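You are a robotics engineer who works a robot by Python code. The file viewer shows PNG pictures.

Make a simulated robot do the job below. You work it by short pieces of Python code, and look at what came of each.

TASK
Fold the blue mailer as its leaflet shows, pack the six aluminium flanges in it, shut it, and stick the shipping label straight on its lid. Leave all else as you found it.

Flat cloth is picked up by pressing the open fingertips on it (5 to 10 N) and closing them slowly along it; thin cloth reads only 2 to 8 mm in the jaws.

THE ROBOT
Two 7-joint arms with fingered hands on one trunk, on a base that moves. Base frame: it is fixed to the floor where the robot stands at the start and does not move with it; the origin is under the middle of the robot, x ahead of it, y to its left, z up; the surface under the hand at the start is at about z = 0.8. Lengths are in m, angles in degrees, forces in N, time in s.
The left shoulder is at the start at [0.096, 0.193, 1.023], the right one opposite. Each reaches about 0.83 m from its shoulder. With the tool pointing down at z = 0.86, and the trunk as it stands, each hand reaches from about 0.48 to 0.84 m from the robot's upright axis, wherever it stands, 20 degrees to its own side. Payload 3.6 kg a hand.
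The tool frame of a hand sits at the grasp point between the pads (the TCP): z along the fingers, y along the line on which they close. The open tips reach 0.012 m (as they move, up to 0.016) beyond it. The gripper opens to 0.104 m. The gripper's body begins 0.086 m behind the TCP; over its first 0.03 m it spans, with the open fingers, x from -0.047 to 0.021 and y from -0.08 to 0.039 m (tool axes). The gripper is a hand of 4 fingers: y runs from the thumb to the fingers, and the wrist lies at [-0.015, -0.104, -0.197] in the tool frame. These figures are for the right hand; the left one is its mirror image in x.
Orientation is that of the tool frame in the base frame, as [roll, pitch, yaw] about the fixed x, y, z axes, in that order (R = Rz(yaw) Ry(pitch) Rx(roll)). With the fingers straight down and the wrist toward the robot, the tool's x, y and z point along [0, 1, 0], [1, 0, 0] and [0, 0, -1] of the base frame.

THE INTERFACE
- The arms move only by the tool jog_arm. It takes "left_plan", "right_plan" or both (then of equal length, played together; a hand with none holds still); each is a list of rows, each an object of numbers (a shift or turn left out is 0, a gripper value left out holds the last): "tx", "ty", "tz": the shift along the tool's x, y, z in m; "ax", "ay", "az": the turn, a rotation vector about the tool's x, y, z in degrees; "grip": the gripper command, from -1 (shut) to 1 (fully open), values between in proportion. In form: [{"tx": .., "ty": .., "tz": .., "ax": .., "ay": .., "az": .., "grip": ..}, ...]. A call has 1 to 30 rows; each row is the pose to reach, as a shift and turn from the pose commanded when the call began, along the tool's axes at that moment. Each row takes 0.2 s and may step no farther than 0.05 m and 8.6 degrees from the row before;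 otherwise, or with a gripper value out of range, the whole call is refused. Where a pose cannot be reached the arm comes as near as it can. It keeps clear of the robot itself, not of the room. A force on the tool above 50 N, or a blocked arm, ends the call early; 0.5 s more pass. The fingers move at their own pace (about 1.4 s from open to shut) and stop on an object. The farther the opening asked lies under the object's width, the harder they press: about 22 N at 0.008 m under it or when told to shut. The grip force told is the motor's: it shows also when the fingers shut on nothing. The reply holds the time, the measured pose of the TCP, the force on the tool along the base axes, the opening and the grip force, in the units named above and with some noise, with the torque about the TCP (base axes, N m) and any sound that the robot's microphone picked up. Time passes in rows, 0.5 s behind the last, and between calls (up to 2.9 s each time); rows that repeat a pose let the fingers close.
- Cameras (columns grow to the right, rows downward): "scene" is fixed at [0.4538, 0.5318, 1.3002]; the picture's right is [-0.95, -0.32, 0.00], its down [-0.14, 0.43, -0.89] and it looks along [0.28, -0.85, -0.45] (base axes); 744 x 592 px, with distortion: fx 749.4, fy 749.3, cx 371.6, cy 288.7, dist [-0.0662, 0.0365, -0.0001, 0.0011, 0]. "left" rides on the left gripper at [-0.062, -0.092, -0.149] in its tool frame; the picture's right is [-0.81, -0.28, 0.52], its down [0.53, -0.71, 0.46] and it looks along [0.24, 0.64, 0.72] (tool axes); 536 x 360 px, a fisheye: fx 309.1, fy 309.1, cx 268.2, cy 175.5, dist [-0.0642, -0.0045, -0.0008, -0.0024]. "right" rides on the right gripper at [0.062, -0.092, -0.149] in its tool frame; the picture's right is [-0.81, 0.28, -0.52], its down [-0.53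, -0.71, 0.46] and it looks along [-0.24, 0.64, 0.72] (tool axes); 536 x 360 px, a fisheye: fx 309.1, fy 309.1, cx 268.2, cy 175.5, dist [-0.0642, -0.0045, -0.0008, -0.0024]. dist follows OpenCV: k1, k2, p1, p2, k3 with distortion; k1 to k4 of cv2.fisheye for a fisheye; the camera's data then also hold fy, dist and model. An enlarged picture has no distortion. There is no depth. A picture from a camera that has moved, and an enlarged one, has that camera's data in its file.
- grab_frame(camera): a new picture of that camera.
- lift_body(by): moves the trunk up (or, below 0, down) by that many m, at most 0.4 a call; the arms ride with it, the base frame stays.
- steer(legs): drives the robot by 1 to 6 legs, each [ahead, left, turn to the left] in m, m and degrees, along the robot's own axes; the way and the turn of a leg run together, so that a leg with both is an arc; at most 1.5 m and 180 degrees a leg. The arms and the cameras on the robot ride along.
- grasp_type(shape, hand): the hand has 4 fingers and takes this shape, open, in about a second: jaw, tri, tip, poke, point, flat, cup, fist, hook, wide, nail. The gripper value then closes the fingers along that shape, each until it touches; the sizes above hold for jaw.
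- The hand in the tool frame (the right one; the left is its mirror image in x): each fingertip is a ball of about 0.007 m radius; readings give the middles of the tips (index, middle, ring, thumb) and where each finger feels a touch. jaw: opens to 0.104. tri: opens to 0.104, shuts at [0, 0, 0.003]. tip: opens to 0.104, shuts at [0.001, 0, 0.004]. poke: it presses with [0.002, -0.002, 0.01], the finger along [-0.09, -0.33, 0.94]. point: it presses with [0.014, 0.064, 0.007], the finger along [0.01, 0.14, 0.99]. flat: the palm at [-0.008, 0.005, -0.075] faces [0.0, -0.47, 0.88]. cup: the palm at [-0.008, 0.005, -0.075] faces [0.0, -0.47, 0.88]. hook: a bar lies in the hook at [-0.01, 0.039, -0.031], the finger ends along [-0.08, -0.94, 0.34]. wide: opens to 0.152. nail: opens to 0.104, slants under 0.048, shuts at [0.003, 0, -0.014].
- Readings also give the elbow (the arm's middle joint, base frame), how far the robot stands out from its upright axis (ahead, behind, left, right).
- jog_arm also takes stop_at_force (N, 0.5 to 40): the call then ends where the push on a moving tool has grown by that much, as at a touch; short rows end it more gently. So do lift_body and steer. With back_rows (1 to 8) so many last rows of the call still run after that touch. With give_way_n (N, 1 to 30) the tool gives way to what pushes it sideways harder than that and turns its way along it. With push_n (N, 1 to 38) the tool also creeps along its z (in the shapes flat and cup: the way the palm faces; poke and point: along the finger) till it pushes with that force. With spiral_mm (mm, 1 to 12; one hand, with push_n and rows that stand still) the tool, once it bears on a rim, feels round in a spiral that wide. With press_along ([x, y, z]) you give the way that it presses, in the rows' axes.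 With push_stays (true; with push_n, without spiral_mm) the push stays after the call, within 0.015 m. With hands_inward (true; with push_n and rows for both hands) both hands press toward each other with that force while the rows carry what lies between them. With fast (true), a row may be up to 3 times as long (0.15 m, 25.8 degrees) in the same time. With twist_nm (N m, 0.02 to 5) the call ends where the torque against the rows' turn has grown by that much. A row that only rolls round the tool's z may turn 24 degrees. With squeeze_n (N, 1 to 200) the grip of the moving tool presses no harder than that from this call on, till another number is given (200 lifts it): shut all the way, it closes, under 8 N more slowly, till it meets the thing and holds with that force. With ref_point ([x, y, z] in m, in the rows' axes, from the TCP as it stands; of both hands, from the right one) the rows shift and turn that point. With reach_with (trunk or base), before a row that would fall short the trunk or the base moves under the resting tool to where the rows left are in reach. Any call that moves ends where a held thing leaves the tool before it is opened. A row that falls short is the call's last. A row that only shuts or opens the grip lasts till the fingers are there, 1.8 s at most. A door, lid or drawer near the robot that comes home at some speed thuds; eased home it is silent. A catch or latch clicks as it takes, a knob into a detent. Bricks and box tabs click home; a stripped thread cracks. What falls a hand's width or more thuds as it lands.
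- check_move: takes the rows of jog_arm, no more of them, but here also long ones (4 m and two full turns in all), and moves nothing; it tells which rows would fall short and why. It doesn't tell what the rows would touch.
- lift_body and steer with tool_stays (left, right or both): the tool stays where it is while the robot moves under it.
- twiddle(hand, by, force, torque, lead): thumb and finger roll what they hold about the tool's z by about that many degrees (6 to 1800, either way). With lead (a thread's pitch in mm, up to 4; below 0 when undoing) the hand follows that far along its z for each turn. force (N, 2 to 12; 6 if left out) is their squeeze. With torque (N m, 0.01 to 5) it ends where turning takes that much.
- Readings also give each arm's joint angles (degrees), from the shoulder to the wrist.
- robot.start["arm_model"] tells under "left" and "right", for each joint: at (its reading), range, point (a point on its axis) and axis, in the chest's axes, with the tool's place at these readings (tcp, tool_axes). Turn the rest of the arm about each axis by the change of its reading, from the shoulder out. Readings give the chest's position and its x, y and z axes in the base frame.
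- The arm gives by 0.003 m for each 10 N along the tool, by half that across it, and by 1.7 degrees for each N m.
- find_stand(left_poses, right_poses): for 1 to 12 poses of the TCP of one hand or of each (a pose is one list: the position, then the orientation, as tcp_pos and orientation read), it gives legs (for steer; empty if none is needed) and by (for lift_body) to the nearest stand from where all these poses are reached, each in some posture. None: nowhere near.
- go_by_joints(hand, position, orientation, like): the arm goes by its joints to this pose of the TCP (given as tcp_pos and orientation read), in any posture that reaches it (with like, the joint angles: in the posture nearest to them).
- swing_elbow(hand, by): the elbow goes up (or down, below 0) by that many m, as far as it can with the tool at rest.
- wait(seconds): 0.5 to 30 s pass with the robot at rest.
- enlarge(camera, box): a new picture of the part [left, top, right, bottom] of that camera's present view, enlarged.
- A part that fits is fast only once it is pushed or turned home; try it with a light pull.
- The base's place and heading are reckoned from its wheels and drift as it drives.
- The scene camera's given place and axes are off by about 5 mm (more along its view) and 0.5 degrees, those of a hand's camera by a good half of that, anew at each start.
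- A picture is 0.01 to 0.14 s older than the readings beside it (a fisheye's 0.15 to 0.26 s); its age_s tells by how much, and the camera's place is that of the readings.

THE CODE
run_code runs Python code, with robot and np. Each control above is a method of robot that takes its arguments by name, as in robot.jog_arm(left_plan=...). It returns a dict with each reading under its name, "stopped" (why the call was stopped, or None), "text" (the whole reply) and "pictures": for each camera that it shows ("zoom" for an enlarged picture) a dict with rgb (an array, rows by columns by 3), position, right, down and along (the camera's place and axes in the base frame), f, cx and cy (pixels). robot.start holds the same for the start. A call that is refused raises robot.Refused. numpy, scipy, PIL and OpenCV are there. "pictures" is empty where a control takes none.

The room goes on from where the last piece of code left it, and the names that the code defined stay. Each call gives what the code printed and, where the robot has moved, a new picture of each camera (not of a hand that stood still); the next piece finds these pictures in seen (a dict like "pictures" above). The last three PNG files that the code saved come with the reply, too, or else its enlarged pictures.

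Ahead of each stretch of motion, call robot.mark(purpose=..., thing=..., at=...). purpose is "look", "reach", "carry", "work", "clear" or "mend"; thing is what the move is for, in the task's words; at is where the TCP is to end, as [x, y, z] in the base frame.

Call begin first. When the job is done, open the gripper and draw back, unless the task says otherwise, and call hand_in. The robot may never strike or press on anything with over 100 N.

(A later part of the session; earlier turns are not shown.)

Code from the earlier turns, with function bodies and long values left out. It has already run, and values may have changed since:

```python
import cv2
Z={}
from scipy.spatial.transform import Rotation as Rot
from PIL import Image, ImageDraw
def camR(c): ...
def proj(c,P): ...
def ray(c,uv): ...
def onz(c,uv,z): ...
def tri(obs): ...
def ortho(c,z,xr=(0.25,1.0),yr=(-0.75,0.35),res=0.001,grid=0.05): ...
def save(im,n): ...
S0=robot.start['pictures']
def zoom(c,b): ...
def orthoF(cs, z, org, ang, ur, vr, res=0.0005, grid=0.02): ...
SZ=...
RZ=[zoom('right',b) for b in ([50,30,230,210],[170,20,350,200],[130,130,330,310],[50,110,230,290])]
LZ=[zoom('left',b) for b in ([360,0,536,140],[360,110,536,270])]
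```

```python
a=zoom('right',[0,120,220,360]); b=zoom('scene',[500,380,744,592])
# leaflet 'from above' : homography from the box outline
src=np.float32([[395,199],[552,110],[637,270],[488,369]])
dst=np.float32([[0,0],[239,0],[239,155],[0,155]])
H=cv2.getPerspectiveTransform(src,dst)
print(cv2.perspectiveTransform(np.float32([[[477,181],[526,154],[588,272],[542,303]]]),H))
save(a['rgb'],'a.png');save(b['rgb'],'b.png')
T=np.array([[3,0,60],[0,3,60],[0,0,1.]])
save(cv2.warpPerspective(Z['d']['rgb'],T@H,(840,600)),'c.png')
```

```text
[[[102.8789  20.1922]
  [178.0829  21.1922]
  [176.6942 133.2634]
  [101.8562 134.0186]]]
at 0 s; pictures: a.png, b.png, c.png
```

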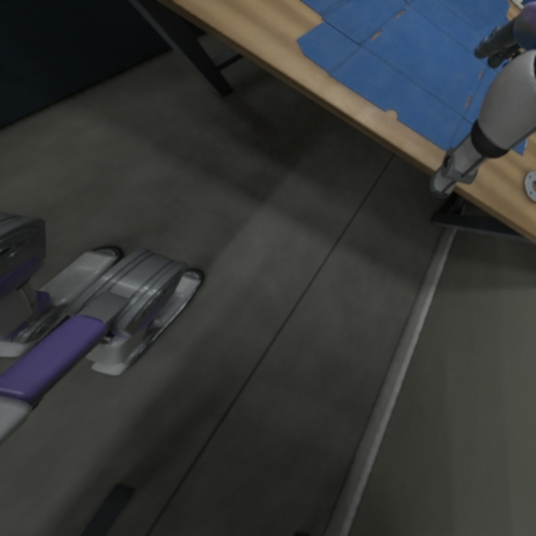

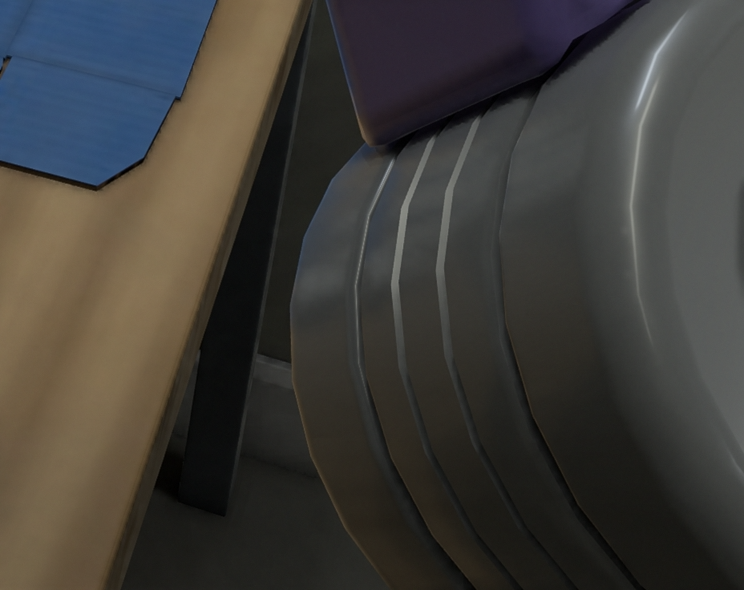

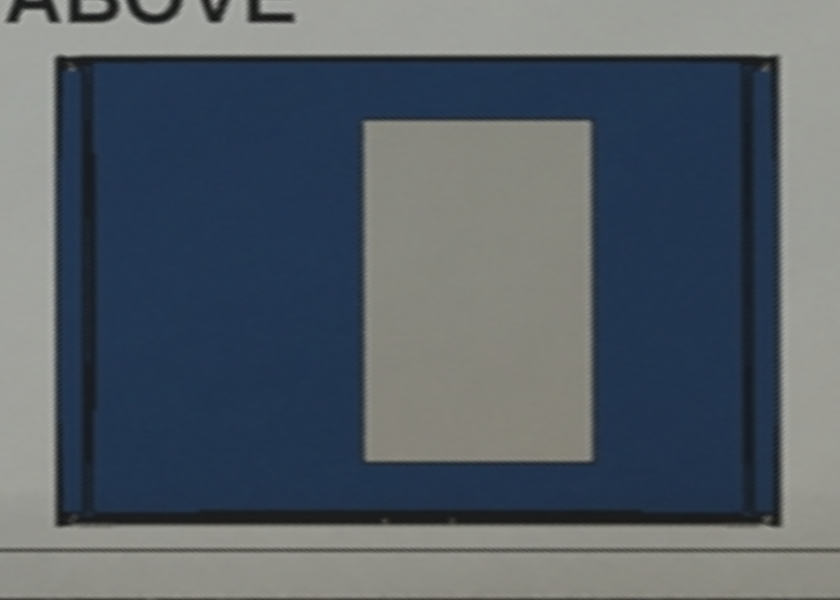

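```python
save(orthoF([S0['right'],a],0.0,(0.614,-0.313),-5.3,(-1.0,0.4),(-1.0,0.9),res=0.002,grid=0.1),'a.png')
def toB(p,org=(0.614,-0.313),ang=-5.3):
    an=np.radians(ang);d=np.array(p[:2])-org
    return np.array([d[0]*np.cos(an)+d[1]*np.sin(an),-d[0]*np.sin(an)+d[1]*np.cos(an),p[2]])
for uv in [(407,280),(412,530)]: print(toB(onz(Z['r3'],uv,0.8)))
for uv in [(270,170),(520,208)]: print(toB(onz(S0['scene'],uv,0.8)))
for uv in [(452,232),(330,530)]: print('skirting',toB(onz(a,uv,0.0)))
print(toB([0,0,0]))
```

```text
[ 0.0205 -0.5287  0.8   ]
[-0.1337 -0.5258  0.8   ]
[ 0.5875 -0.5072  0.8   ]
[ 0.0387 -0.4965  0.8   ]
skirting [-0.1629 -0.5806  0.    ]
skirting [-0.8518 -0.5346  0.    ]
[-0.6403  0.2549  0.    ]
at 0 s; pictures: a.png
```

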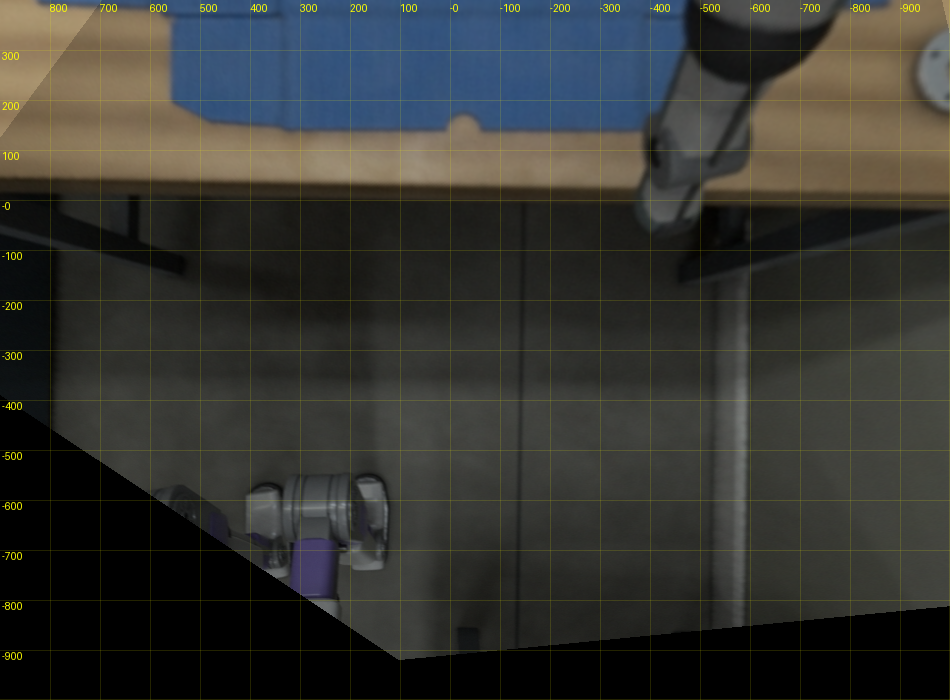

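```python
from scipy.optimize import least_squares
AM=robot.start['arm_model']
ST=dict(robot.start)
def chest(st): return np.array(st['chest position']),np.array(st['chest axes']).T
def fk(h,q,ch=None):
    m=AM[h]; R=np.eye(3); t=np.zeros(3); pts=[]; axs=[]
    for i in range(7):
        p=np.array(m['point'][i]); ax=np.array(m['axis'][i]); ax=ax/np.linalg.norm(ax)
        pts.append(R@p+t); axs.append(R@ax)
        Ri=Rot.from_rotvec(ax*np.radians(q[i]-m['at'][i])).as_matrix()
        t=t+R@(p-Ri@p); R=R@Ri
    p=R@np.array(m['tcp'])+t; Rt=R@np.array(m['tool_axes']).T
    cp,cR=ch if ch is not None else chest(ST)
    return cp+cR@p, cR@Rt, np.array(pts)@cR.T+cp, np.array(axs)@cR.T
for h in('left','right'):
    p,R,pts,_=fk(h,ST[h+'_joint angles']); print(p,pts[3],R.round(2).tolist())
def ik(h,p,R,q0,ch=None,w=0.002,margin=3):
    rg=np.array(AM[h]['range']); q0=np.clip(q0,rg[:,0]+margin+.1,rg[:,1]-margin-.1)
    def f(q):
        pp,RR,_,_=fk(h,q,ch)
        return np.r_[(pp-p)*100,Rot.from_matrix(RR@R.T).as_rotvec()*20,(q-q0)*w]
    s=least_squares(f,q0,bounds=(rg[:,0]+margin,rg[:,1]-margin),x_scale=30,max_nfev=60)
    r=f(s.x); return s.x,np.linalg.norm(r[:3])/100,np.degrees(np.linalg.norm(r[3:6])/20)
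RN=np.array([[0,1,0],[1,0,0],[0,0,-1.]]).T
def rz(a): return Rot.from_euler('z',a,degrees=True).as_matrix()
def ry(a): return Rot.from_euler('y',a,degrees=True).as_matrix()
def rx(a): return Rot.from_euler('x',a,degrees=True).as_matrix()
def ori(yaw=0,pitch=0,roll=0):
    # yaw: heading of thumb->finger line (0 ahead, + left); pitch: + tips forward; roll: + tips to the left
    return rz(yaw)@ry(-pitch)@rx(roll)@RN
print(ori(0,30)[:,2],ori(0,0,30)[:,2])
def test(h,u,v,z,R,d=0.58,v0=0.09,q0=None):
    p=np.array([u+d,v-v0,z]); best=None
    for q00 in ([q0] if q0 is not None else [ST[h+'_joint angles'],[60,40,-20,90,60,-50,0],[90,60,-40,70,90,-60,20]]):
        q,e,ea=ik(h,p,R,np.array(q00,float))
        if best is None or e+ea/500<best[1]+best[2]/500-1e-4: best=(q,e,ea)
    q,e,ea=best; pts=fk(h,q)[2]
    print(h,(u,v,z),'err %.3f %.1f'%(e,ea),q.round(0),'elbow',(pts[3]+[-d,v0,0]).round(2),'wrist',(pts[5]+[-d,v0,0]).round(2))
for d in (0.58,0.53):
    print('d',d)
    test('right',-0.14,-0.03,0.81,ori(0,10),d)
    test('right',-0.14,-0.03,0.81,ori(0,30),d)
    test('right',0,-0.27,0.81,ori(90,10),d)
    test('right',0,-0.27,0.81,ori(60,10),d)
    test('left',0,0.27,0.81,ori(-90,10),d)
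    test('left',0,0.0,0.81,ori(-45,0),d)
    test('right',0.12,-0.18,0.81,ori(90,10),d)
    test('right',0.24,-0.17,0.81,ori(90,10),d)
    test('right',0.33,-0.10,0.81,ori(60,10),d)
    test('right',0.365,-0.345,0.81,ori(0,0),d)
    test('right',0.365,-0.345,0.81,ori(0,20),d)
    test('right',-0.11,-0.43,0.81,ori(0,0),d)
    test('left',0.2,0.26,0.87,ori(0,90)@rz(180),d)
```

```text
[0.5424 0.045  1.0885] [0.3857 0.2804 1.1058] [[0.0, 1.0, -0.0], [1.0, -0.0, 0.0], [0.0, -0.0, -1.0]]
[ 0.419  -0.3354  1.0321] [ 0.0569 -0.4669  1.1692] [[-0.0, 1.0, -0.0], [1.0, 0.0, -0.0], [-0.0, -0.0, -1.0]]
[ 0.5    0.    -0.866] [ 0.     0.5   -0.866]
d 0.58
right (-0.14, -0.03, 0.81) err 0.022 5.7 [-18. 144.  45. 141.  47. -68. 116.] elbow [-0.26 -0.27  1.16] wrist [-0.24 -0.03  1.  ]
right (-0.14, -0.03, 0.81) err 0.053 8.7 [ -63.  144.   70.  141.    4. -111.  106.] elbow [-0.22 -0.26  0.97] wrist [-0.29  0.01  0.91]
right (0, -0.27, 0.81) err 0.000 0.0 [ 104.   43.  -32.   39.   94. -109.  -94.] elbow [-0.25 -0.3   0.95] wrist [ 0.01 -0.41  0.99]
right (0, -0.27, 0.81) err 0.000 0.0 [ 83.  57. -24.  72. 100. -83. -59.] elbow [-0.33 -0.36  0.92] wrist [-0.06 -0.4   0.99]
left (0, 0.27, 0.81) err 0.000 0.0 [ 91.  35. -29.  74.  94. -96. -64.] elbow [-0.25  0.45  0.89] wrist [0.01 0.41 0.99]
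left (0, 0.0, 0.81) err 0.000 0.0 [110.  16. -71.  90.  58. -70.  26.] elbow [-0.19  0.34  0.95] wrist [-0.06  0.08  1.01]
right (0.12, -0.18, 0.81) err 0.024 7.6 [ 119.   23.  -35.   11.   83.  -95. -101.] elbow [-0.19 -0.21  1.01] wrist [ 0.08 -0.3   0.99]
right (0.24, -0.17, 0.81) err 0.074 23.2 [ 120.   19.  -44.   11.   90.  -76. -101.] elbow [-0.18 -0.19  1.01] wrist [ 0.1  -0.26  0.99]
right (0.33, -0.1, 0.81) err 0.086 22.4 [117.  10. -28.  11.  72. -50. -75.] elbow [-0.17 -0.14  1.  ] wrist [ 0.11 -0.18  0.97]
right (0.365, -0.345, 0.81) err 0.117 22.6 [117.  21. -38.  11.  47. -31. -15.] elbow [-0.19 -0.2   0.99] wrist [ 0.09 -0.29  0.97]
right (0.365, -0.345, 0.81) err 0.099 13.9 [113.  21. -21.  11.  47. -20. -28.] elbow [-0.19 -0.2   0.98] wrist [ 0.08 -0.3   0.94]
right (-0.11, -0.43, 0.81) err 0.000 0.0 [ 58. 106. -39.  99. 105. -34.  -3.] elbow [-0.49 -0.41  1.1 ] wrist [-0.21 -0.44  1.01]
left (0.2, 0.26, 0.87) err 0.000 0.0 [ 83. -16.  13.  82. -15. -72. 169.] elbow [-0.25  0.2   0.83] wrist [0.   0.25 0.97]
d 0.53
right (-0.14, -0.03, 0.81) err 0.045 13.0 [-25. 144.  58. 141.  59. -78. 110.] elbow [-0.19 -0.27  1.13] wrist [-0.2  -0.01  1.01]
right (-0.14, -0.03, 0.81) err 0.064 16.7 [ 15.  -1. -41. 141. -66. -64.  34.] elbow [-0.53 -0.08  0.73] wrist [-0.31  0.05  0.86]
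right (0, -0.27, 0.81) err 0.000 0.0 [  89.   53.  -26.   63.  104. -107.  -83.] elbow [-0.26 -0.34  0.92] wrist [ 0.01 -0.41  0.99]
right (0, -0.27, 0.81) err 0.000 0.0 [ 69.  66. -17.  86. 107. -78. -56.] elbow [-0.34 -0.38  0.92] wrist [-0.06 -0.4   0.99]
left (0, 0.27, 0.81) err 0.000 0.0 [ 82.  40. -23.  90.  96. -96. -57.] elbow [-0.24  0.47  0.87] wrist [0.01 0.41 0.99]
left (0, 0.0, 0.81) err 0.000 0.0 [110.  19. -73. 103.  55. -74.  35.] elbow [-0.14  0.36  0.94] wrist [-0.06  0.08  1.01]
right (0.12, -0.18, 0.81) err 0.003 0.8 [ 118.   24.  -34.   12.   83. -103. -101.] elbow [-0.14 -0.21  1.  ] wrist [ 0.13 -0.32  0.99]
right (0.24, -0.17, 0.81) err 0.052 16.6 [ 119.   20.  -36.   11.   83.  -85. -101.] elbow [-0.13 -0.19  1.01] wrist [ 0.14 -0.28  0.99]
right (0.33, -0.1, 0.81) err 0.058 16.2 [119.  13. -49.  11.  94. -55. -74.] elbow [-0.12 -0.15  1.  ] wrist [ 0.16 -0.19  0.98]
right (0.365, -0.345, 0.81) err 0.081 17.9 [117.  23. -34.  11.  47. -37. -18.] elbow [-0.14 -0.21  1.  ] wrist [ 0.13 -0.3   0.98]
right (0.365, -0.345, 0.81) err 0.060 9.9 [116.  25. -57.  11.  83. -22. -28.] elbow [-0.14 -0.21  0.98] wrist [ 0.13 -0.32  0.94]
right (-0.11, -0.43, 0.81) err 0.000 0.0 [ 69. 114. -56. 106. 111. -28.  -8.] elbow [-0.48 -0.4   1.12] wrist [-0.21 -0.44  1.01]
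left (0.2, 0.26, 0.87) err 0.000 0.0 [ 75. -16.   9.  97. -13. -80. 169.] elbow [-0.23  0.2   0.8 ] wrist [0.   0.25 0.97]
at 0 s; pictures: none, as the robot has not moved
```

```python
B=dict(org=np.array([0.615,-0.313]),ang=-5.3)
def W(u,v,z):
    a=np.radians(B['ang']); return np.array([B['org'][0]+u*np.cos(a)-v*np.sin(a),B['org'][1]+u*np.sin(a)+v*np.cos(a),z])
def Bc(p): return toB(p,B['org'],B['ang'])
def O(yaw=0,pitch=0,roll=0): return ori(yaw+B['ang'],pitch,roll)
def rpy(R): return Rot.from_matrix(R).as_euler('xyz',degrees=True)
def pose(p,R): return [float(x) for x in np.r_[p,rpy(R)]]
def fs(L,Rr):
    try:
        kw={}
        if L: kw['left_poses']=[pose(W(*a[:3]),O(*a[3:])) for a in L]
        if Rr: kw['right_poses']=[pose(W(*a[:3]),O(*a[3:])) for a in Rr]
        r=robot.find_stand(**kw); print(r['text'])
    except robot.Refused as e: print('refused',e)
fs([(0,0.03,0.81,-45,0)],[(-0.14,-0.04,0.81,0,10),(-0.05,-0.04,0.87,0,10)])
fs([(0,0.03,0.81,-45,0),(0,0.26,0.81,-90,10),(0,0.1,0.85,-90,0)],[(-0.14,-0.04,0.81,0,10),(-0.05,-0.04,0.87,0,10),(0,-0.26,0.81,90,10),(0,-0.1,0.85,90,0)])
fs([(0,0.03,0.81,-45,0),(0,0.26,0.81,-90,10),(0,0.1,0.85,-90,0)],[(0.12,-0.17,0.81,90,10),(0,-0.26,0.81,90,10),(0,-0.1,0.85,90,0)])
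fs([(0,0.03,0.81,-45,0),(0,0.26,0.81,-90,10),(0,0.1,0.85,-90,0)],[(0.28,-0.13,0.81,20,0),(0,-0.26,0.81,90,10),(0,-0.1,0.85,90,0)])
fs([(0,0.03,0.81,-45,0),(0,0.26,0.81,-90,10),(0,0.1,0.85,-90,0)],[(0.28,-0.13,0.81,20,0),(0,-0.26,0.81,90,10),(0,-0.1,0.85,90,0),(-0.14,-0.04,0.81,0,10)])
```

```text
legs: [[0.0, 0.0, -30.0]]
by: -0.1
legs: [[0.15, -0.3, 0.0], [0.0, 0.0, -15.0]]
by: 0.1
legs: [[0.225, -0.225, 0.0]]
by: 0.0
legs: [[0.225, -0.225, 0.0]]
by: 0.0
legs: [[0.45, -0.075, 0.0]]
by: 0.2
at 0 s; pictures: scene
```

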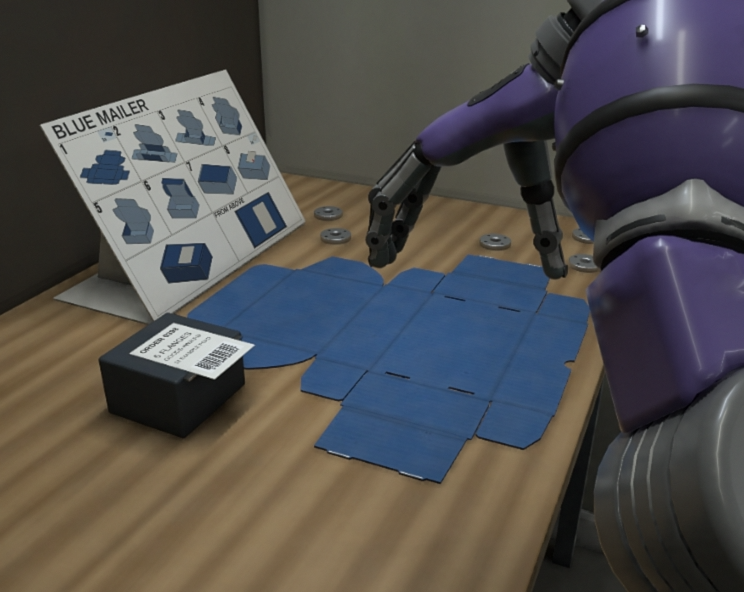

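```python
LOG=[]
def upd(r):
    for k,v in r.items():
        if k not in('pictures','text'): ST[k]=v
    LOG.append({k:v for k,v in r.items() if k!='pictures'}); return r
def meas(h): return np.array(ST[h+'_tcp_pos']),Rot.from_euler('xyz',ST[h+'_orientation'],degrees=True).as_matrix()
robot.mark(purpose='reach',thing='blue mailer',at=[float(x) for x in W(-0.14,-0.05,0.85)])
r=upd(robot.steer(legs=[[0.035,-0.152,-5.1]])); print(r['text'])
r=upd(robot.lift_body(by=0.12,tool_stays='both')); print(r['text'])
```

```text
t: 2.3
left_tcp_pos: [0.5727, -0.1542, 1.0885]
left_orientation: [-180.0, 0.0, 85.1]
left_contact_force: [-0.5, 0.4, -0.2]
left_ft_torque: [0.02, 0.0, 0.03]
left_grip_width: 0.1036
left_finger_force: 0.1
left_shape: jaw
left_fingertips: [[-0.0054, 0.0578, 0.0024], [0.0115, 0.0591, 0.0046], [0.028, 0.0599, 0.0001], [0.0005, -0.0594, 0.0023]]
left_joint angles: [139.6, 20.7, -55.5, 94.3, 67.2, -115.2, 61.5]
left_elbow: [0.4337, 0.0946, 1.1073]
right_tcp_pos: [0.4162, -0.5234, 1.0318]
right_orientation: [180.0, 0.0, 85.0]
right_contact_force: [0.3, 0.5, 0.5]
right_ft_torque: [-0.02, 0.0, -0.01]
right_grip_width: 0.1037
right_finger_force: 0.1
right_shape: jaw
right_fingertips: [[0.0064, 0.0577, 0.0029], [-0.0114, 0.0587, 0.0041], [-0.0277, 0.0589, -0.0001], [-0.0002, -0.0589, 0.0027]]
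right_joint angles: [63.0, 118.4, 0.6, 122.7, 109.0, -66.4, 31.5]
right_elbow: [0.0406, -0.6199, 1.1693]
trunk travel left (down, up): [-0.25, 0.286]
robot x, y, heading: [0.0283, -0.1545, -4.8]
stands out: [0.618, 0.292, 0.354, 0.545]
chest position: [0.107, -0.16, 1.0341]
chest axes: [[0.7982, -0.0687, -0.5984], [0.086, 0.9963, 0.0002], [0.5962, -0.0516, 0.8012]]
t: 5.9
left_tcp_pos: [0.5727, -0.1541, 1.0882]
left_orientation: [-180.0, 0.0, 85.1]
left_contact_force: [0.0, 0.4, 0.6]
left_ft_torque: [0.02, -0.02, 0.02]
left_grip_width: 0.1036
left_finger_force: 0.1
left_shape: jaw
left_fingertips: [[-0.0054, 0.0578, 0.0024], [0.0115, 0.0591, 0.0046], [0.028, 0.0599, 0.0001], [0.0005, -0.0594, 0.0023]]
left_joint angles: [122.8, 25.9, -61.9, 104.1, 61.0, -106.5, 66.0]
left_elbow: [0.4224, 0.1161, 1.1488]
right_tcp_pos: [0.4161, -0.5234, 1.0314]
right_orientation: [180.0, 0.0, 85.0]
right_contact_force: [-0.1, -1.5, -0.2]
right_ft_torque: [-0.01, 0.02, -0.04]
right_grip_width: 0.1037
right_finger_force: 0.2
right_shape: jaw
right_fingertips: [[0.0064, 0.0577, 0.0029], [-0.0114, 0.0587, 0.0041], [-0.0277, 0.0589, -0.0001], [-0.0002, -0.0589, 0.0027]]
right_joint angles: [55.5, 112.1, -13.6, 131.0, 89.9, -55.9, 40.9]
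right_elbow: [0.0458, -0.6393, 1.2381]
trunk travel left (down, up): [-0.36, 0.176]
robot x, y, heading: [0.0283, -0.1548, -4.8]
stands out: [0.618, 0.271, 0.376, 0.561]
chest position: [0.0887, -0.1573, 1.1361]
chest axes: [[0.8529, -0.0736, -0.5168], [0.086, 0.9963, 0.0], [0.5149, -0.0444, 0.8561]]
stops so far: 1
stopped: the arm was blocked (the scanner: something stands in the trunk's way); the commanded pose is now the measured one
at 6 s; pictures: scene, right, left
```

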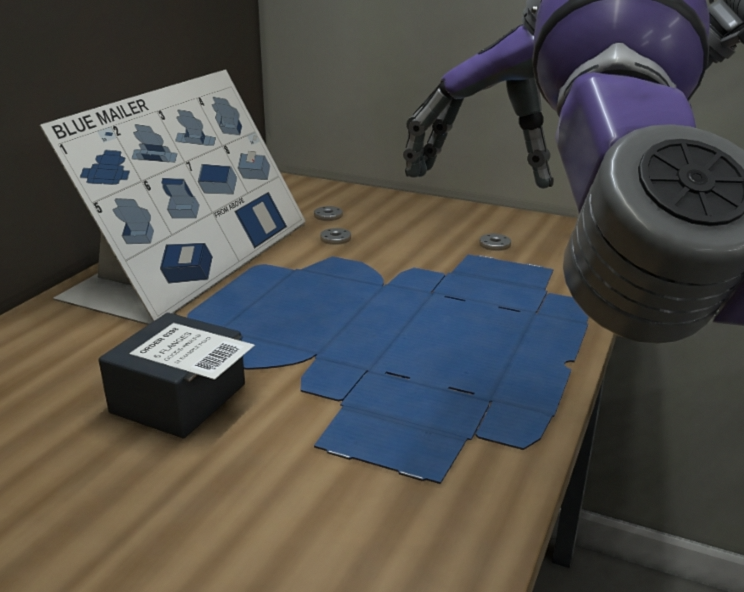

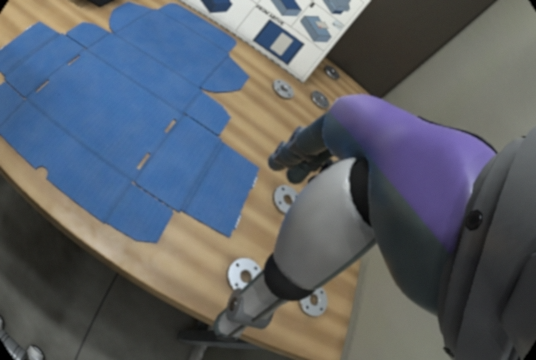

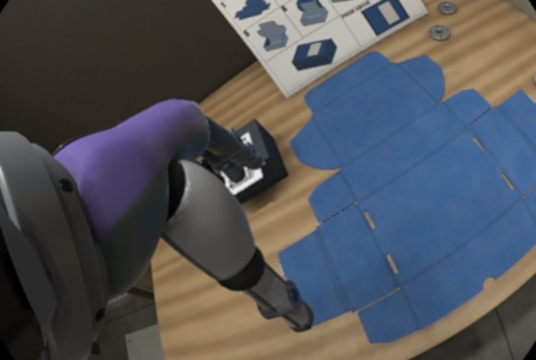

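```python
def tool_of(st,h): return np.array(st[h+'_tcp_pos']),Rot.from_euler('xyz',st[h+'_orientation'],degrees=True).as_matrix()
VIEWS=[]  # (camname, standid, toolR, [pictures])
VIEWS.append(('scene',0,None,SZ))
VIEWS.append(('right',0,None,RZ)); VIEWS.append(('left',0,None,LZ))
RZ1=[zoom('right',b) for b in ([0,0,140,140],[110,0,260,140],[0,110,150,250],[130,110,280,250])]
LZ1=[zoom('left',b) for b in ([280,40,430,190],[390,40,536,190],[270,170,420,350],[390,170,536,320])]
VIEWS.append(('right',1,None,RZ1)); VIEWS.append(('left',1,None,LZ1))
def corr(c,x,dr=None):
    # x: 3 shift (cam axes), 3 rotvec (cam axes); dr: base drift (dx,dy,dyaw rad) about blank
    Rm=camR(c).T; U,_,Vt=np.linalg.svd(Rm); Rm=U@Vt
    p=np.array(c['position'])+Rm@x[:3]; R2=Rm@Rot.from_rotvec(x[3:6]).as_matrix()
    if dr is not None:
        Rd=rz(np.degrees(dr[2])); o=np.array([0.615,-0.313,0]); p=Rd@(p-o)+o+[dr[0],dr[1],0]; R2=Rd@R2
    d=dict(c); d.update(position=p,right=R2[:,0],down=R2[:,1],along=R2[:,2]); return d
DIM=dict(Uf=.151,Ve=.187,Vi=.272,Vd=.171,Vt=.1015,Ut=.366,Ui=.0705,Ui2=.073,Ue=.149)
def edges():
    E=[]
    for s in(1,-1):
        for v in np.linspace(.02,.108,6): E.append(('Uf',0,-1,s*v))
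        for v in np.linspace(.01,.075,5): E.append(('Ut',0,1,s*v))
        for t in(1,-1):
            for u in np.linspace(.09,.126,4): E.append(('Ve',1,s,t*u))
            for u in(.004,.012,.018,.061,.065): E.append(('Vi',1,s,t*u))
            for v in(.255,.26,.265): E.append(('Ui',0,t,s*v))
            for v in(.204,.209,.214): E.append(('Ui2',0,t,s*v))
        for u in np.linspace(.225,.26,4): E.append(('Vd',1,s,u))
        for u in np.linspace(.305,.335,4): E.append(('Vt',1,s,u))
    return E
def samp(c,P):
    uv=proj(c,P).astype(np.float32); h,w=c['rgb'].shape[:2]
    if uv[:,0].min()<2 or uv[:,1].min()<2 or uv[:,0].max()>w-3 or uv[:,1].max()>h-3: return None,None
    return cv2.remap(c['rgb'].astype(np.float32),uv[None,:,0],uv[None,:,1],cv2.INTER_LINEAR)[0],uv
def findedges(cs,cf,z,span):
    out=[]
    for (nm,ax,s,t) in edges():
        ds=np.arange(-span,span,0.0002); val=s*(DIM[nm]+ds)
        P=np.array([W(a_,t,z) if ax==0 else W(t,a_,z) for a_ in val])
        for c in cs:
            col,uv=samp(cf(c),P)
            if col is None: continue
            bl=col[:,2]-col[:,0]
            inn=np.median(col[:15],0); ou=np.median(col[-15:],0)
            if not(inn[2]-inn[0]>35 and inn[1]>inn[0]+15 and ou[0]-ou[2]>20): continue
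            bb=col[:,2]
            k=np.argmax(bl<0.5*(inn[2]-inn[0]))
            k0=max(k-12,0); seg=bl[k0:k+15]; lo=max(seg.min(),-200)
            # half-way between blue and what lies right beyond it
            bey=bl[min(k+5,len(bl)-1)]; k=np.argmax(bl<0.5*((inn[2]-inn[0])+bey))
            out.append((c,uv[k].astype(float),nm,ax,s)); break
    return out
CAL={k:np.zeros(6) for k in('scene','left','right')}; DR={0:np.zeros(3),1:np.zeros(3)}; ZT=0.803
names=list(DIM)
def solve(obs):
    global ZT
    def unpack(x):
        cal={'scene':x[0:6],'left':x[6:12],'right':x[12:18]}; return cal,{0:np.zeros(3),1:x[18:21]},x[21],x[22:25],dict(zip(names,x[25:]))
    def f(x):
        cal,dr,z,bp,dim=unpack(x); res=[]
        for cam,sid,ob in obs:
            cache={}
            for c,uv,nm,ax,s in ob:
                if id(c) not in cache: cache[id(c)]=corr(c,cal[cam],None if cam=='scene' else dr[sid])
                q=toB(onz(cache[id(c)],uv,z),bp[:2],bp[2]); res.append((s*q[ax]-dim[nm])/0.0005)
        pr=np.r_[cal['scene'][:3]/[.004,.004,.008],cal['scene'][3:]/.007,cal['left'][:3]/.0025,cal['left'][3:]/.004,cal['right'][:3]/.0025,cal['right'][3:]/.004,dr[1]/[.003,.003,.004]]
        res=np.array(res); res=np.sign(res)*np.sqrt(2*(np.sqrt(1+res**2)-1))
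        return np.r_[res,pr]
    x0=np.r_[CAL['scene'],CAL['left'],CAL['right'],DR[1],ZT,B['org'],B['ang'],[DIM[n] for n in names]]
    s=least_squares(f,x0,x_scale=np.r_[np.ones(24)*.002,.2,np.ones(len(names))*.002])
    cal,dr,z,bp,dim=unpack(s.x); CAL.update(cal); DR.update(dr); ZT=z; B['org']=bp[:2]; B['ang']=bp[2]; DIM.update(dim)
    C=np.linalg.inv(s.jac.T@s.jac)
    print('rms',np.sqrt(np.mean(s.fun**2)),'z',z,'blank',bp,'sd',np.sqrt(np.diag(C))[21:25]); 
for span in(0.028,0.008):
    obs=[(cam,sid,findedges(cs,lambda c:corr(c,CAL[cam],None if cam=='scene' else DR[sid]),ZT,span)) for cam,sid,_,cs in VIEWS]
    print([len(o[2]) for o in obs]); solve(obs)
print(CAL,DR,{k:round(v*1000,1) for k,v in DIM.items()})
save(zoom('right',[260,50,360,120])['rgb'],'a.png')
```

```text
[62, 50, 61, 87, 63]
Traceback (most recent call last):
  File "code14", line 75, in <module>
    print([len(o[2]) for o in obs]); solve(obs)
                                     ~~~~~^^^^^
  File "code14", line 71, in solve
    C=np.linalg.inv(s.jac.T@s.jac)
numpy.linalg.LinAlgError: Singular matrix
at 6 s; pictures: 045_zoom.png, 046_zoom.png, 047_zoom.png
```

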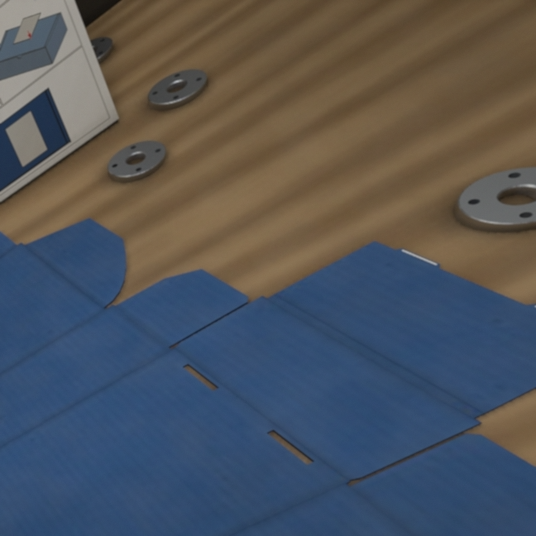

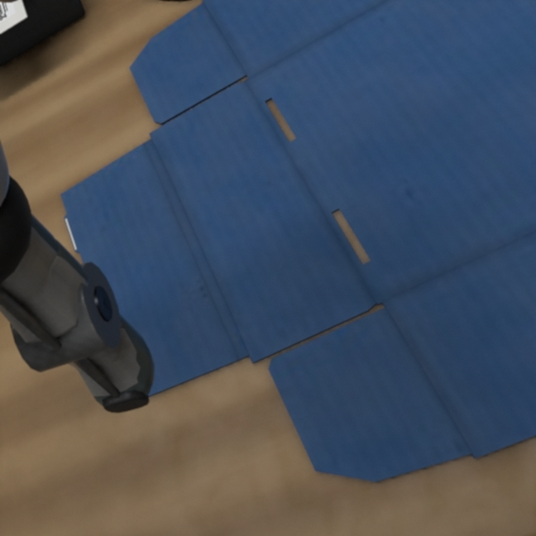

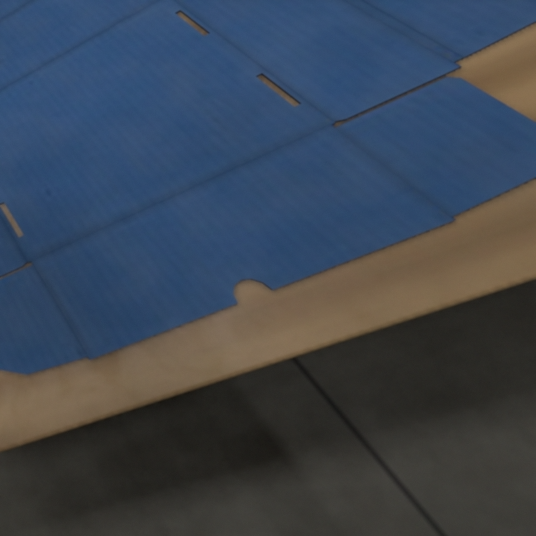

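```python
DIM0=dict(Uf=.151,Ve=.187,Vi=.272,Vd=.171,Vt=.1015,Ut=.366,Ui=.0705,Ui2=.073,Ue=.149); DIM.update(DIM0)
CAL={k:np.zeros(6) for k in('scene','left','right')}; DR={0:np.zeros(3),1:np.zeros(3)}; ZT=0.803; B.update(org=np.array([0.615,-0.313]),ang=-5.3)
def solve(obs,zfix=None):
    global ZT
    def unpack(x):
        cal={'scene':x[0:6],'left':x[6:12],'right':x[12:18]}; return cal,{0:np.zeros(3),1:x[18:21]},x[21],x[22:25],dict(zip(names,x[25:]))
    pre=[(cam,sid,ob[0][0],np.array([ray(c,uv)@np.linalg.inv(camR(c)) for c,uv,*_ in ob]),[o[2] for o in ob],np.array([o[3] for o in ob]),np.array([o[4] for o in ob])) for cam,sid,ob in obs]
    def f(x,raw=False):
        cal,dr,z,bp,dim=unpack(x); res=[]
        for cam,sid,c,rays,nm,ax,s in pre:
            c2=corr(c,cal[cam],None if cam=='scene' else dr[sid]); d=rays@camR(c2)
            P=c2['position']+d*((z-c2['position'][2])/d[:,2])[:,None]
            Q=(P-[bp[0],bp[1],0])@rz(bp[2])
            res.append((s*Q[np.arange(len(s)),ax]-np.array([dim[n] for n in nm]))/0.0005)
        if raw: return res
        pr=np.r_[cal['scene'][:3]/[.004,.004,.008],cal['scene'][3:]/.007,cal['left'][:3]/.0025,cal['left'][3:]/.004,cal['right'][:3]/.0025,cal['right'][3:]/.004,dr[1]/[.003,.003,.004],[(dim[n]-DIM0[n])/.02 for n in names],[0 if zfix is None else (z-zfix)/.0003]]
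        res=np.concatenate(res); res=np.sign(res)*np.sqrt(2*(np.sqrt(1+res**2)-1))
        return np.r_[res,pr]
    x0=np.r_[CAL['scene'],CAL['left'],CAL['right'],DR[1],ZT,B['org'],B['ang'],[DIM[n] for n in names]]
    s=least_squares(f,x0,x_scale=np.r_[np.ones(24)*.002,.2,np.ones(len(names))*.002])
    cal,dr,z,bp,dim=unpack(s.x); CAL.update(cal); DR.update(dr); ZT=z; B['org']=bp[:2]; B['ang']=bp[2]; DIM.update(dim)
    C=np.linalg.pinv(s.jac.T@s.jac)
    print('med mm',[round(float(np.median(abs(r)))*.5,2) for r in f(s.x,True)],'z',z,'blank',bp,'sd',np.sqrt(np.diag(C))[21:25]); 
for span in(0.028,0.008,0.005):
    obs=[(cam,sid,findedges(cs,lambda c:corr(c,CAL[cam],None if cam=='scene' else DR[sid]),ZT,span)) for cam,sid,_,cs in VIEWS]
    print([len(o[2]) for o in obs]); solve(obs)
print(CAL,DR,{k:round(v*1000,1) for k,v in DIM.items()})
save(orthoF([corr(c,CAL['right'],DR[1]) for c in [seen['right']]+RZ1+[zoom('right',[260,50,360,120])]],ZT,B['org'],B['ang'],(-0.2,0.6),(-0.55,0.32),res=0.0007),'a.png')
```

```text
[62, 50, 61, 87, 63]
med mm [0.14, 0.17, 0.51, 0.2, 0.25] z 0.8100133214081783 blank [ 0.6153 -0.3116 -5.3421] sd [0.0031 0.0023 0.0023 0.1392]
[85, 66, 61, 88, 80]
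med mm [0.08, 0.18, 0.32, 0.2, 0.13] z 0.8062771776054254 blank [ 0.6162 -0.3125 -5.336 ] sd [0.0031 0.0023 0.0023 0.138 ]
[85, 56, 60, 85, 81]
med mm [0.09, 0.27, 0.29, 0.2, 0.13] z 0.805559631702922 blank [ 0.6164 -0.3127 -5.3425] sd [0.0031 0.0023 0.0023 0.1381]
{'scene': array([-0.0018, -0.0054,  0.005 ,  0.0053,  0.0014, -0.0042]), 'left': array([ 0.0002,  0.0022, -0.0037, -0.0029,  0.0034,  0.002 ]), 'right': array([-0.0017, -0.001 ,  0.004 ,  0.0059,  0.004 ,  0.0003])} {0: array([0., 0., 0.]), 1: array([ 0.0002, -0.0006,  0.    ])} {'Uf': np.float64(150.1), 'Ve': np.float64(185.6), 'Vi': np.float64(270.7), 'Vd': np.float64(171.2), 'Vt': np.float64(101.2), 'Ut': np.float64(366.5), 'Ui': np.float64(70.5), 'Ui2': np.float64(72.5), 'Ue': np.float64(149.0)}
at 6 s; pictures: a.png
```

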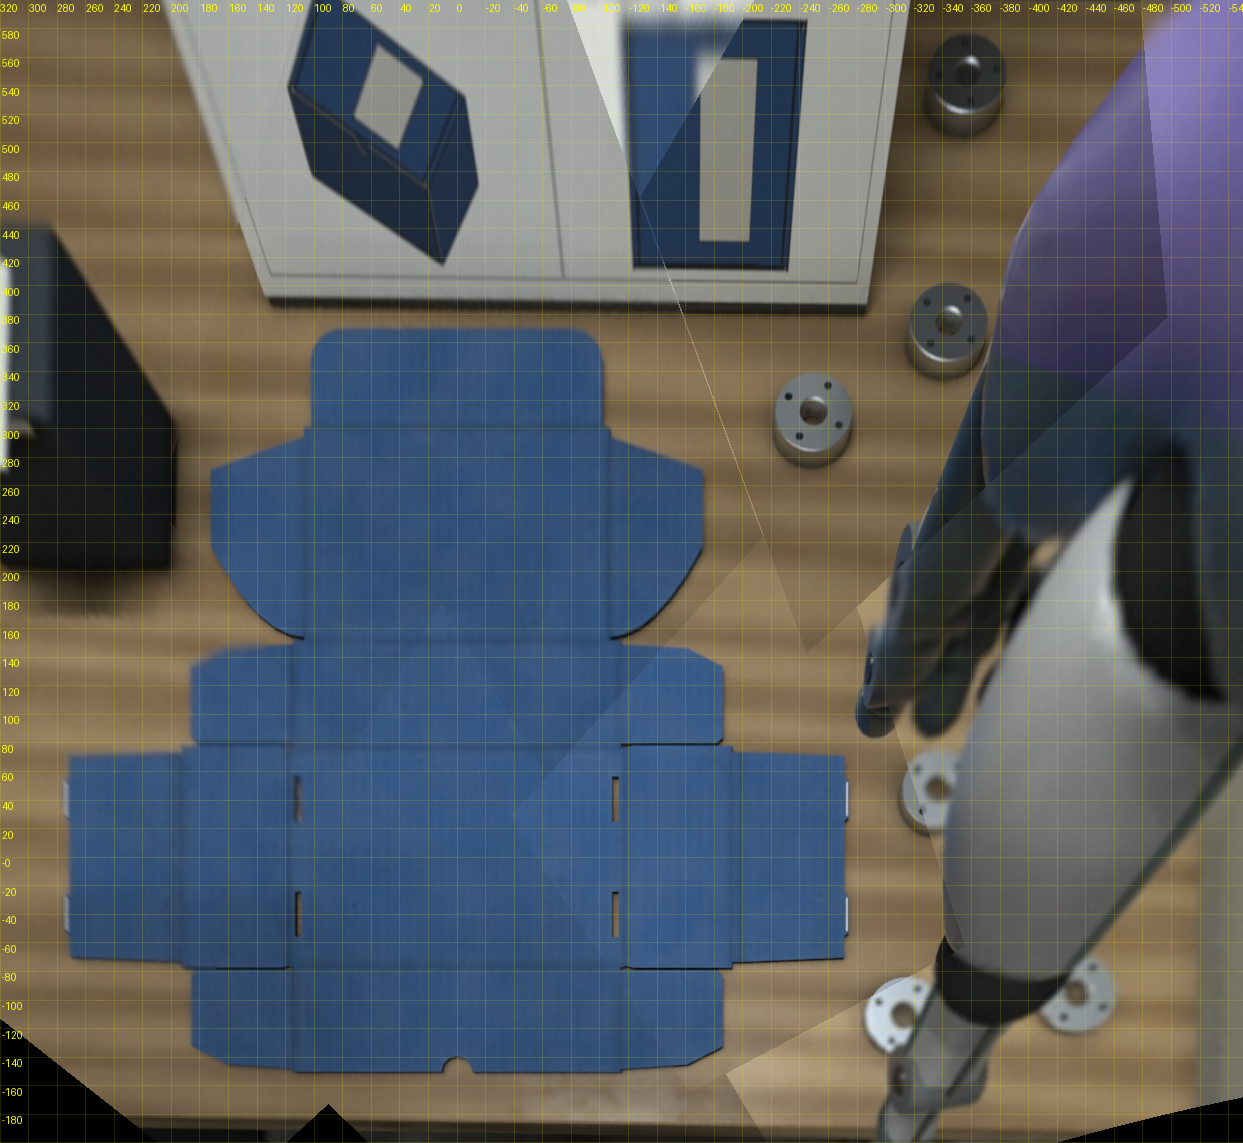

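```python
from scipy.spatial.transform import Slerp, RotationSpline
from scipy.interpolate import PchipInterpolator, CubicSpline
def G(w): return float(np.clip(2*w/0.104-1,-1,1))
def torow(p0,R0,p,R,g=None):
    t=R0.T@(p-p0); a=np.degrees(Rot.from_matrix(R0.T@R).as_rotvec())
    d=dict(tx=t[0],ty=t[1],tz=t[2],ax=a[0],ay=a[1],az=a[2])
    if g is not None: d['grip']=g
    return {k:round(float(v),5) for k,v in d.items()}
GR={'left':1.0,'right':1.0}
def mkpath(h,wps,start=None,smooth=True):
    p0,R0=start if start is not None else meas(h)
    P=[p0];Rs=[R0];Gs=[GR[h]]
    for w in wps:
        P.append(np.array(w[0],float) if w[0] is not None else P[-1]); Rs.append(w[1] if len(w)>1 and w[1] is not None else Rs[-1]); Gs.append(w[2] if len(w)>2 and w[2] is not None else Gs[-1])
    P=np.array(P); rot=Rot.from_matrix(np.array(Rs))
    seg=np.maximum(np.linalg.norm(np.diff(P,axis=0),axis=1),np.degrees((rot[:-1].inv()*rot[1:]).magnitude())*0.05/8.6); seg=np.maximum(seg,1e-4)
    s=np.r_[0,np.cumsum(seg)]
    fp=PchipInterpolator(s,P,axis=0) if smooth and len(P)>2 else (lambda x:np.array([np.interp(x,s,P[:,i]) for i in range(3)]).T)
    fr=Slerp(s,rot)
    return dict(p0=p0,R0=R0,L=s[-1],fp=fp,fr=fr,fg=lambda x:np.interp(x,s,Gs),gch=len(set(Gs))>1)
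def ease(n,e):
    w=np.ones(n)
    if e and n>=4:
        w[0]=0.5; w[-1]=0.35; w[-2]=0.7
    return np.cumsum(w)/w.sum()
def rows_of(pa,n,e=True):
    ss=np.clip(ease(n,e)*pa['L'],0,pa['L']); P=pa['fp'](ss); Rs=pa['fr'](ss).as_matrix()
    return [torow(pa['p0'],pa['R0'],P[i],Rs[i],float(pa['fg'](ss[i])) if pa['gch'] else None) for i in range(n)]
def okrows(rows):
    pp=np.zeros(3);rr=Rot.identity()
    for r in rows:
        p=np.array([r['tx'],r['ty'],r['tz']]);q=Rot.from_rotvec(np.radians([r['ax'],r['ay'],r['az']]))
        if np.linalg.norm(p-pp)>0.0495 or np.degrees((rr.inv()*q).magnitude())>8.5: return False
        pp,rr=p,q
    return True
def plan(L=None,R=None,v=0.2,n=None,e=True,smooth=True,start={}):
    pas={h:mkpath(h,w,start.get(h),smooth) for h,w in(('left',L),('right',R)) if w}
    if n is None:
        n=max(1,int(np.ceil(max(p['L'] for p in pas.values())/(v*0.2))))
        if e and n>=3: n+=1
    while True:
        pl={h+'_plan':rows_of(p,n,e) for h,p in pas.items()}
        if all(okrows(x) for x in pl.values()): break
        n+=1
    assert n<=30,n
    return pl
def brief(r,hs=('left','right')):
    for h in hs:
        p,R=meas(h); Rb=rz(-B['ang'])@R@RN.T; e=Rot.from_matrix(Rb).as_euler('ZYX',degrees=True)
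        print(h[0].upper(),'uvz',(Bc(p)*1000).round(1),'ypr',np.array([e[0],-e[1],e[2]]).round(1),'F',(rz(-B['ang'])@np.array(ST[h+'_contact_force'])).round(1),'w',ST[h+'_grip_width'],'gf',ST[h+'_finger_force'],'q',np.round(ST[h+'_joint angles']).astype(int).tolist(),'elb',Bc(ST[h+'_elbow']).round(2))
    std=('t:','left_tcp','left_ori','left_contact_force:','left_ft','left_grip','left_finger_f','left_shape','left_fingertips','left_joint','left_elbow','right_tcp','right_ori','right_contact_force:','right_ft','right_grip','right_finger_f','right_shape','right_fingertips','right_joint','right_elbow','trunk travel','robot x','stands out','chest ','stops so')
    ex=[l for l in r['text'].split('\n') if not l.startswith(std)]
    print('  t',ST['t'],*ex,sep=' | ')
def go(L=None,R=None,v=0.2,n=None,e=True,smooth=True,hold=0,start={},quiet=False,**kw):
    pl=plan(L,R,v,n,e,smooth,start)
    for k in pl: pl[k]=pl[k]+[pl[k][-1]]*hold
    r=upd(robot.jog_arm(**pl,**kw))
    for k,rows in pl.items():
        if 'grip' in rows[-1]: GR[k[:-5]]=rows[-1]['grip']
    if not quiet: brief(r,[k[:-5] for k in pl])
    return r
def chk(L=None,R=None,v=0.24,n=None,start={}):
    try:
        pl=plan(L,R,v,n,False,True,start); print(robot.check_move(**pl)['text'])
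    except robot.Refused as ex: print('refused',ex)
def mark(p,t,at): robot.mark(purpose=p,thing=t,at=[round(float(x),4) for x in at])
print(Bc(np.r_[ST['robot x, y, heading'][:2],0]))
for pit in (0,10,20):
    chk(R=[(W(-0.14,-0.06,0.87),O(0,pit)),(W(-0.14,-0.06,0.80),O(0,pit)),(W(-0.04,-0.06,0.87),O(0,pit))])
chk(L=[(W(0.02,0.06,0.90),O(-45,0)),(W(0.02,0.06,0.81),O(-45,0))])
```

```text
[-0.6002  0.1025  0.    ]
every row is in reach
right fingertips at the last pose, as now bent (base frame): [[0.629, -0.367, 0.868], [0.628, -0.384, 0.867], [0.627, -0.401, 0.871], [0.512, -0.363, 0.869]]
every row is in reach
right fingertips at the last pose, as now bent (base frame): [[0.628, -0.367, 0.878], [0.628, -0.384, 0.877], [0.626, -0.401, 0.881], [0.513, -0.363, 0.859]]
right hand would fall short: row 4, 5, 6, 7, 8, 9, 10, 11 (row 4: joint 4 at its end (1 is at the shoulder); short by 0.005 m and 1.0 degrees; another posture of the arm reaches the last pose; with reach_with the robot looks for a place from which the rows are in reach)
right fingertips at the last pose, as now bent (base frame): [[0.626, -0.367, 0.888], [0.626, -0.384, 0.887], [0.623, -0.401, 0.891], [0.516, -0.363, 0.849]]
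every row is in reach
left fingertips at the last pose, as now bent (base frame): [[0.673, -0.304, 0.807], [0.687, -0.294, 0.806], [0.7, -0.284, 0.81], [0.603, -0.21, 0.808]]
at 6 s; pictures: scene
```

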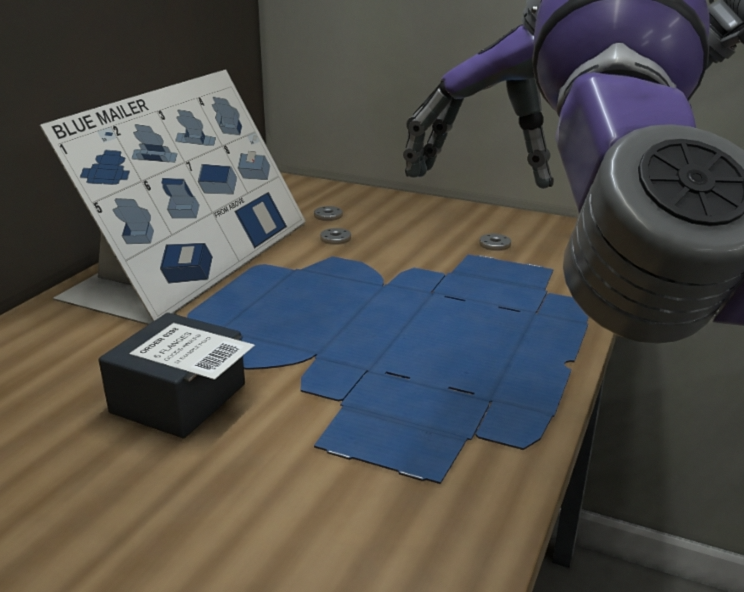

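```python
tgt=W(-0.145,-0.06,0.84)
mark('reach','blue mailer front wall',tgt)
r=upd(robot.grasp_type(shape='nail',hand='right'))
r=go(R=[(W(-0.15,-0.11,0.91),O(0,6),G(0.045)),(tgt,O(0,10),G(0.040))],v=0.2)
print(r['text'])
def C(c,cam,sid=None): return corr(c,CAL[cam],None if cam=='scene' else DRIFT)
DRIFT=DR[1].copy()
def zat(cam,P,half=30):
    c=C(robot.grab_frame(camera=cam)['pictures'][cam],cam); uv=proj(c,P); h,w=c['rgb'].shape[:2]
    b=[max(uv[0]-half,0),max(uv[1]-half,0),min(uv[0]+half,w),min(uv[1]+half,h)]
    return C(zoom(cam,b),cam)
def tips(h):
    p,R=meas(h); return np.array(ST[h+'_fingertips'])@R.T+p
def draw(c,pts=(),lines=(),rad=None,up=1):
    im=Image.fromarray(c['rgb']).resize((c['rgb'].shape[1]*up,c['rgb'].shape[0]*up),Image.BICUBIC); d=ImageDraw.Draw(im)
    T=lambda P:(proj(c,P)+0.5)*up-0.5
    for P in pts:
        u=T(P); rr=2 if rad is None else rad*c['f']*up/((P-c['position'])@c['along']); d.ellipse([u[0]-rr,u[1]-rr,u[0]+rr,u[1]+rr],outline=(255,0,0))
    for Ls in lines:
        Ls=np.array(Ls); Q=np.concatenate([np.linspace(Ls[i],Ls[i+1],8) for i in range(len(Ls)-1)])
        d.line([tuple(x) for x in T(Q)],fill=(255,255,0))
    return np.array(im)
z1=zat('scene',meas('right')[0]+[0,0,0.02],50); save(draw(z1,tips('right'),rad=0.007),'a.png')
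z2=zat('right',meas('right')[0],70); save(draw(z2,tips('right'),rad=0.007),'b.png')
z3=zat('left',meas('right')[0],40); save(draw(z3,tips('right'),rad=0.007),'c.png')
```

```text
R uvz [-145.5  -59.4  841.3] ypr [ 0.  10.   0.1] F [-0.2  0.9  0.2] w 0.0404 gf 0.1 q [-36, 133, 35, 139, 18, -67, 119] elb [-0.3  -0.3   1.19]
  t | 9.2 | right joints allow a turn about the tool's z of: [80.0, -220.0]
t: 9.2
left_tcp_pos: [0.5726, -0.1543, 1.0885]
left_orientation: [-180.0, 0.0, 85.1]
left_contact_force: [0.6, 0.0, 0.4]
left_ft_torque: [0.01, -0.01, -0.01]
left_grip_width: 0.1036
left_finger_force: 0.1
left_shape: jaw
left_fingertips: [[-0.0054, 0.0578, 0.0024], [0.0115, 0.0591, 0.0046], [0.028, 0.0599, 0.0001], [0.0005, -0.0594, 0.0023]]
left_joint angles: [122.8, 25.8, -61.8, 104.0, 61.0, -106.6, 66.0]
left_elbow: [0.4224, 0.1161, 1.1488]
right_tcp_pos: [0.466, -0.3583, 0.8413]
right_orientation: [170.0, -0.1, 84.7]
right_contact_force: [-0.1, 0.9, 0.2]
right_ft_torque: [-0.05, 0.01, -0.01]
right_grip_width: 0.0404
right_finger_force: 0.1
right_shape: nail
right_fingertips: [[0.0009, 0.0258, -0.0141], [-0.0094, -0.0032, -0.0476], [-0.0249, -0.0078, -0.0546], [0.0007, -0.0268, -0.0149]]
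right_joint angles: [-35.5, 133.3, 35.2, 139.3, 18.5, -67.2, 118.8]
right_elbow: [0.285, -0.5841, 1.1949]
right joints allow a turn about the tool's z of: [80.0, -220.0]
trunk travel left (down, up): [-0.36, 0.176]
robot x, y, heading: [0.0283, -0.1548, -4.8]
stands out: [0.618, 0.271, 0.376, 0.483]
chest position: [0.0886, -0.1573, 1.1361]
chest axes: [[0.8529, -0.0736, -0.5168], [0.086, 0.9963, 0.0], [0.5149, -0.0445, 0.8561]]
stops so far: 1
at 9 s; pictures: scene, right, a.png, b.png, c.png
```

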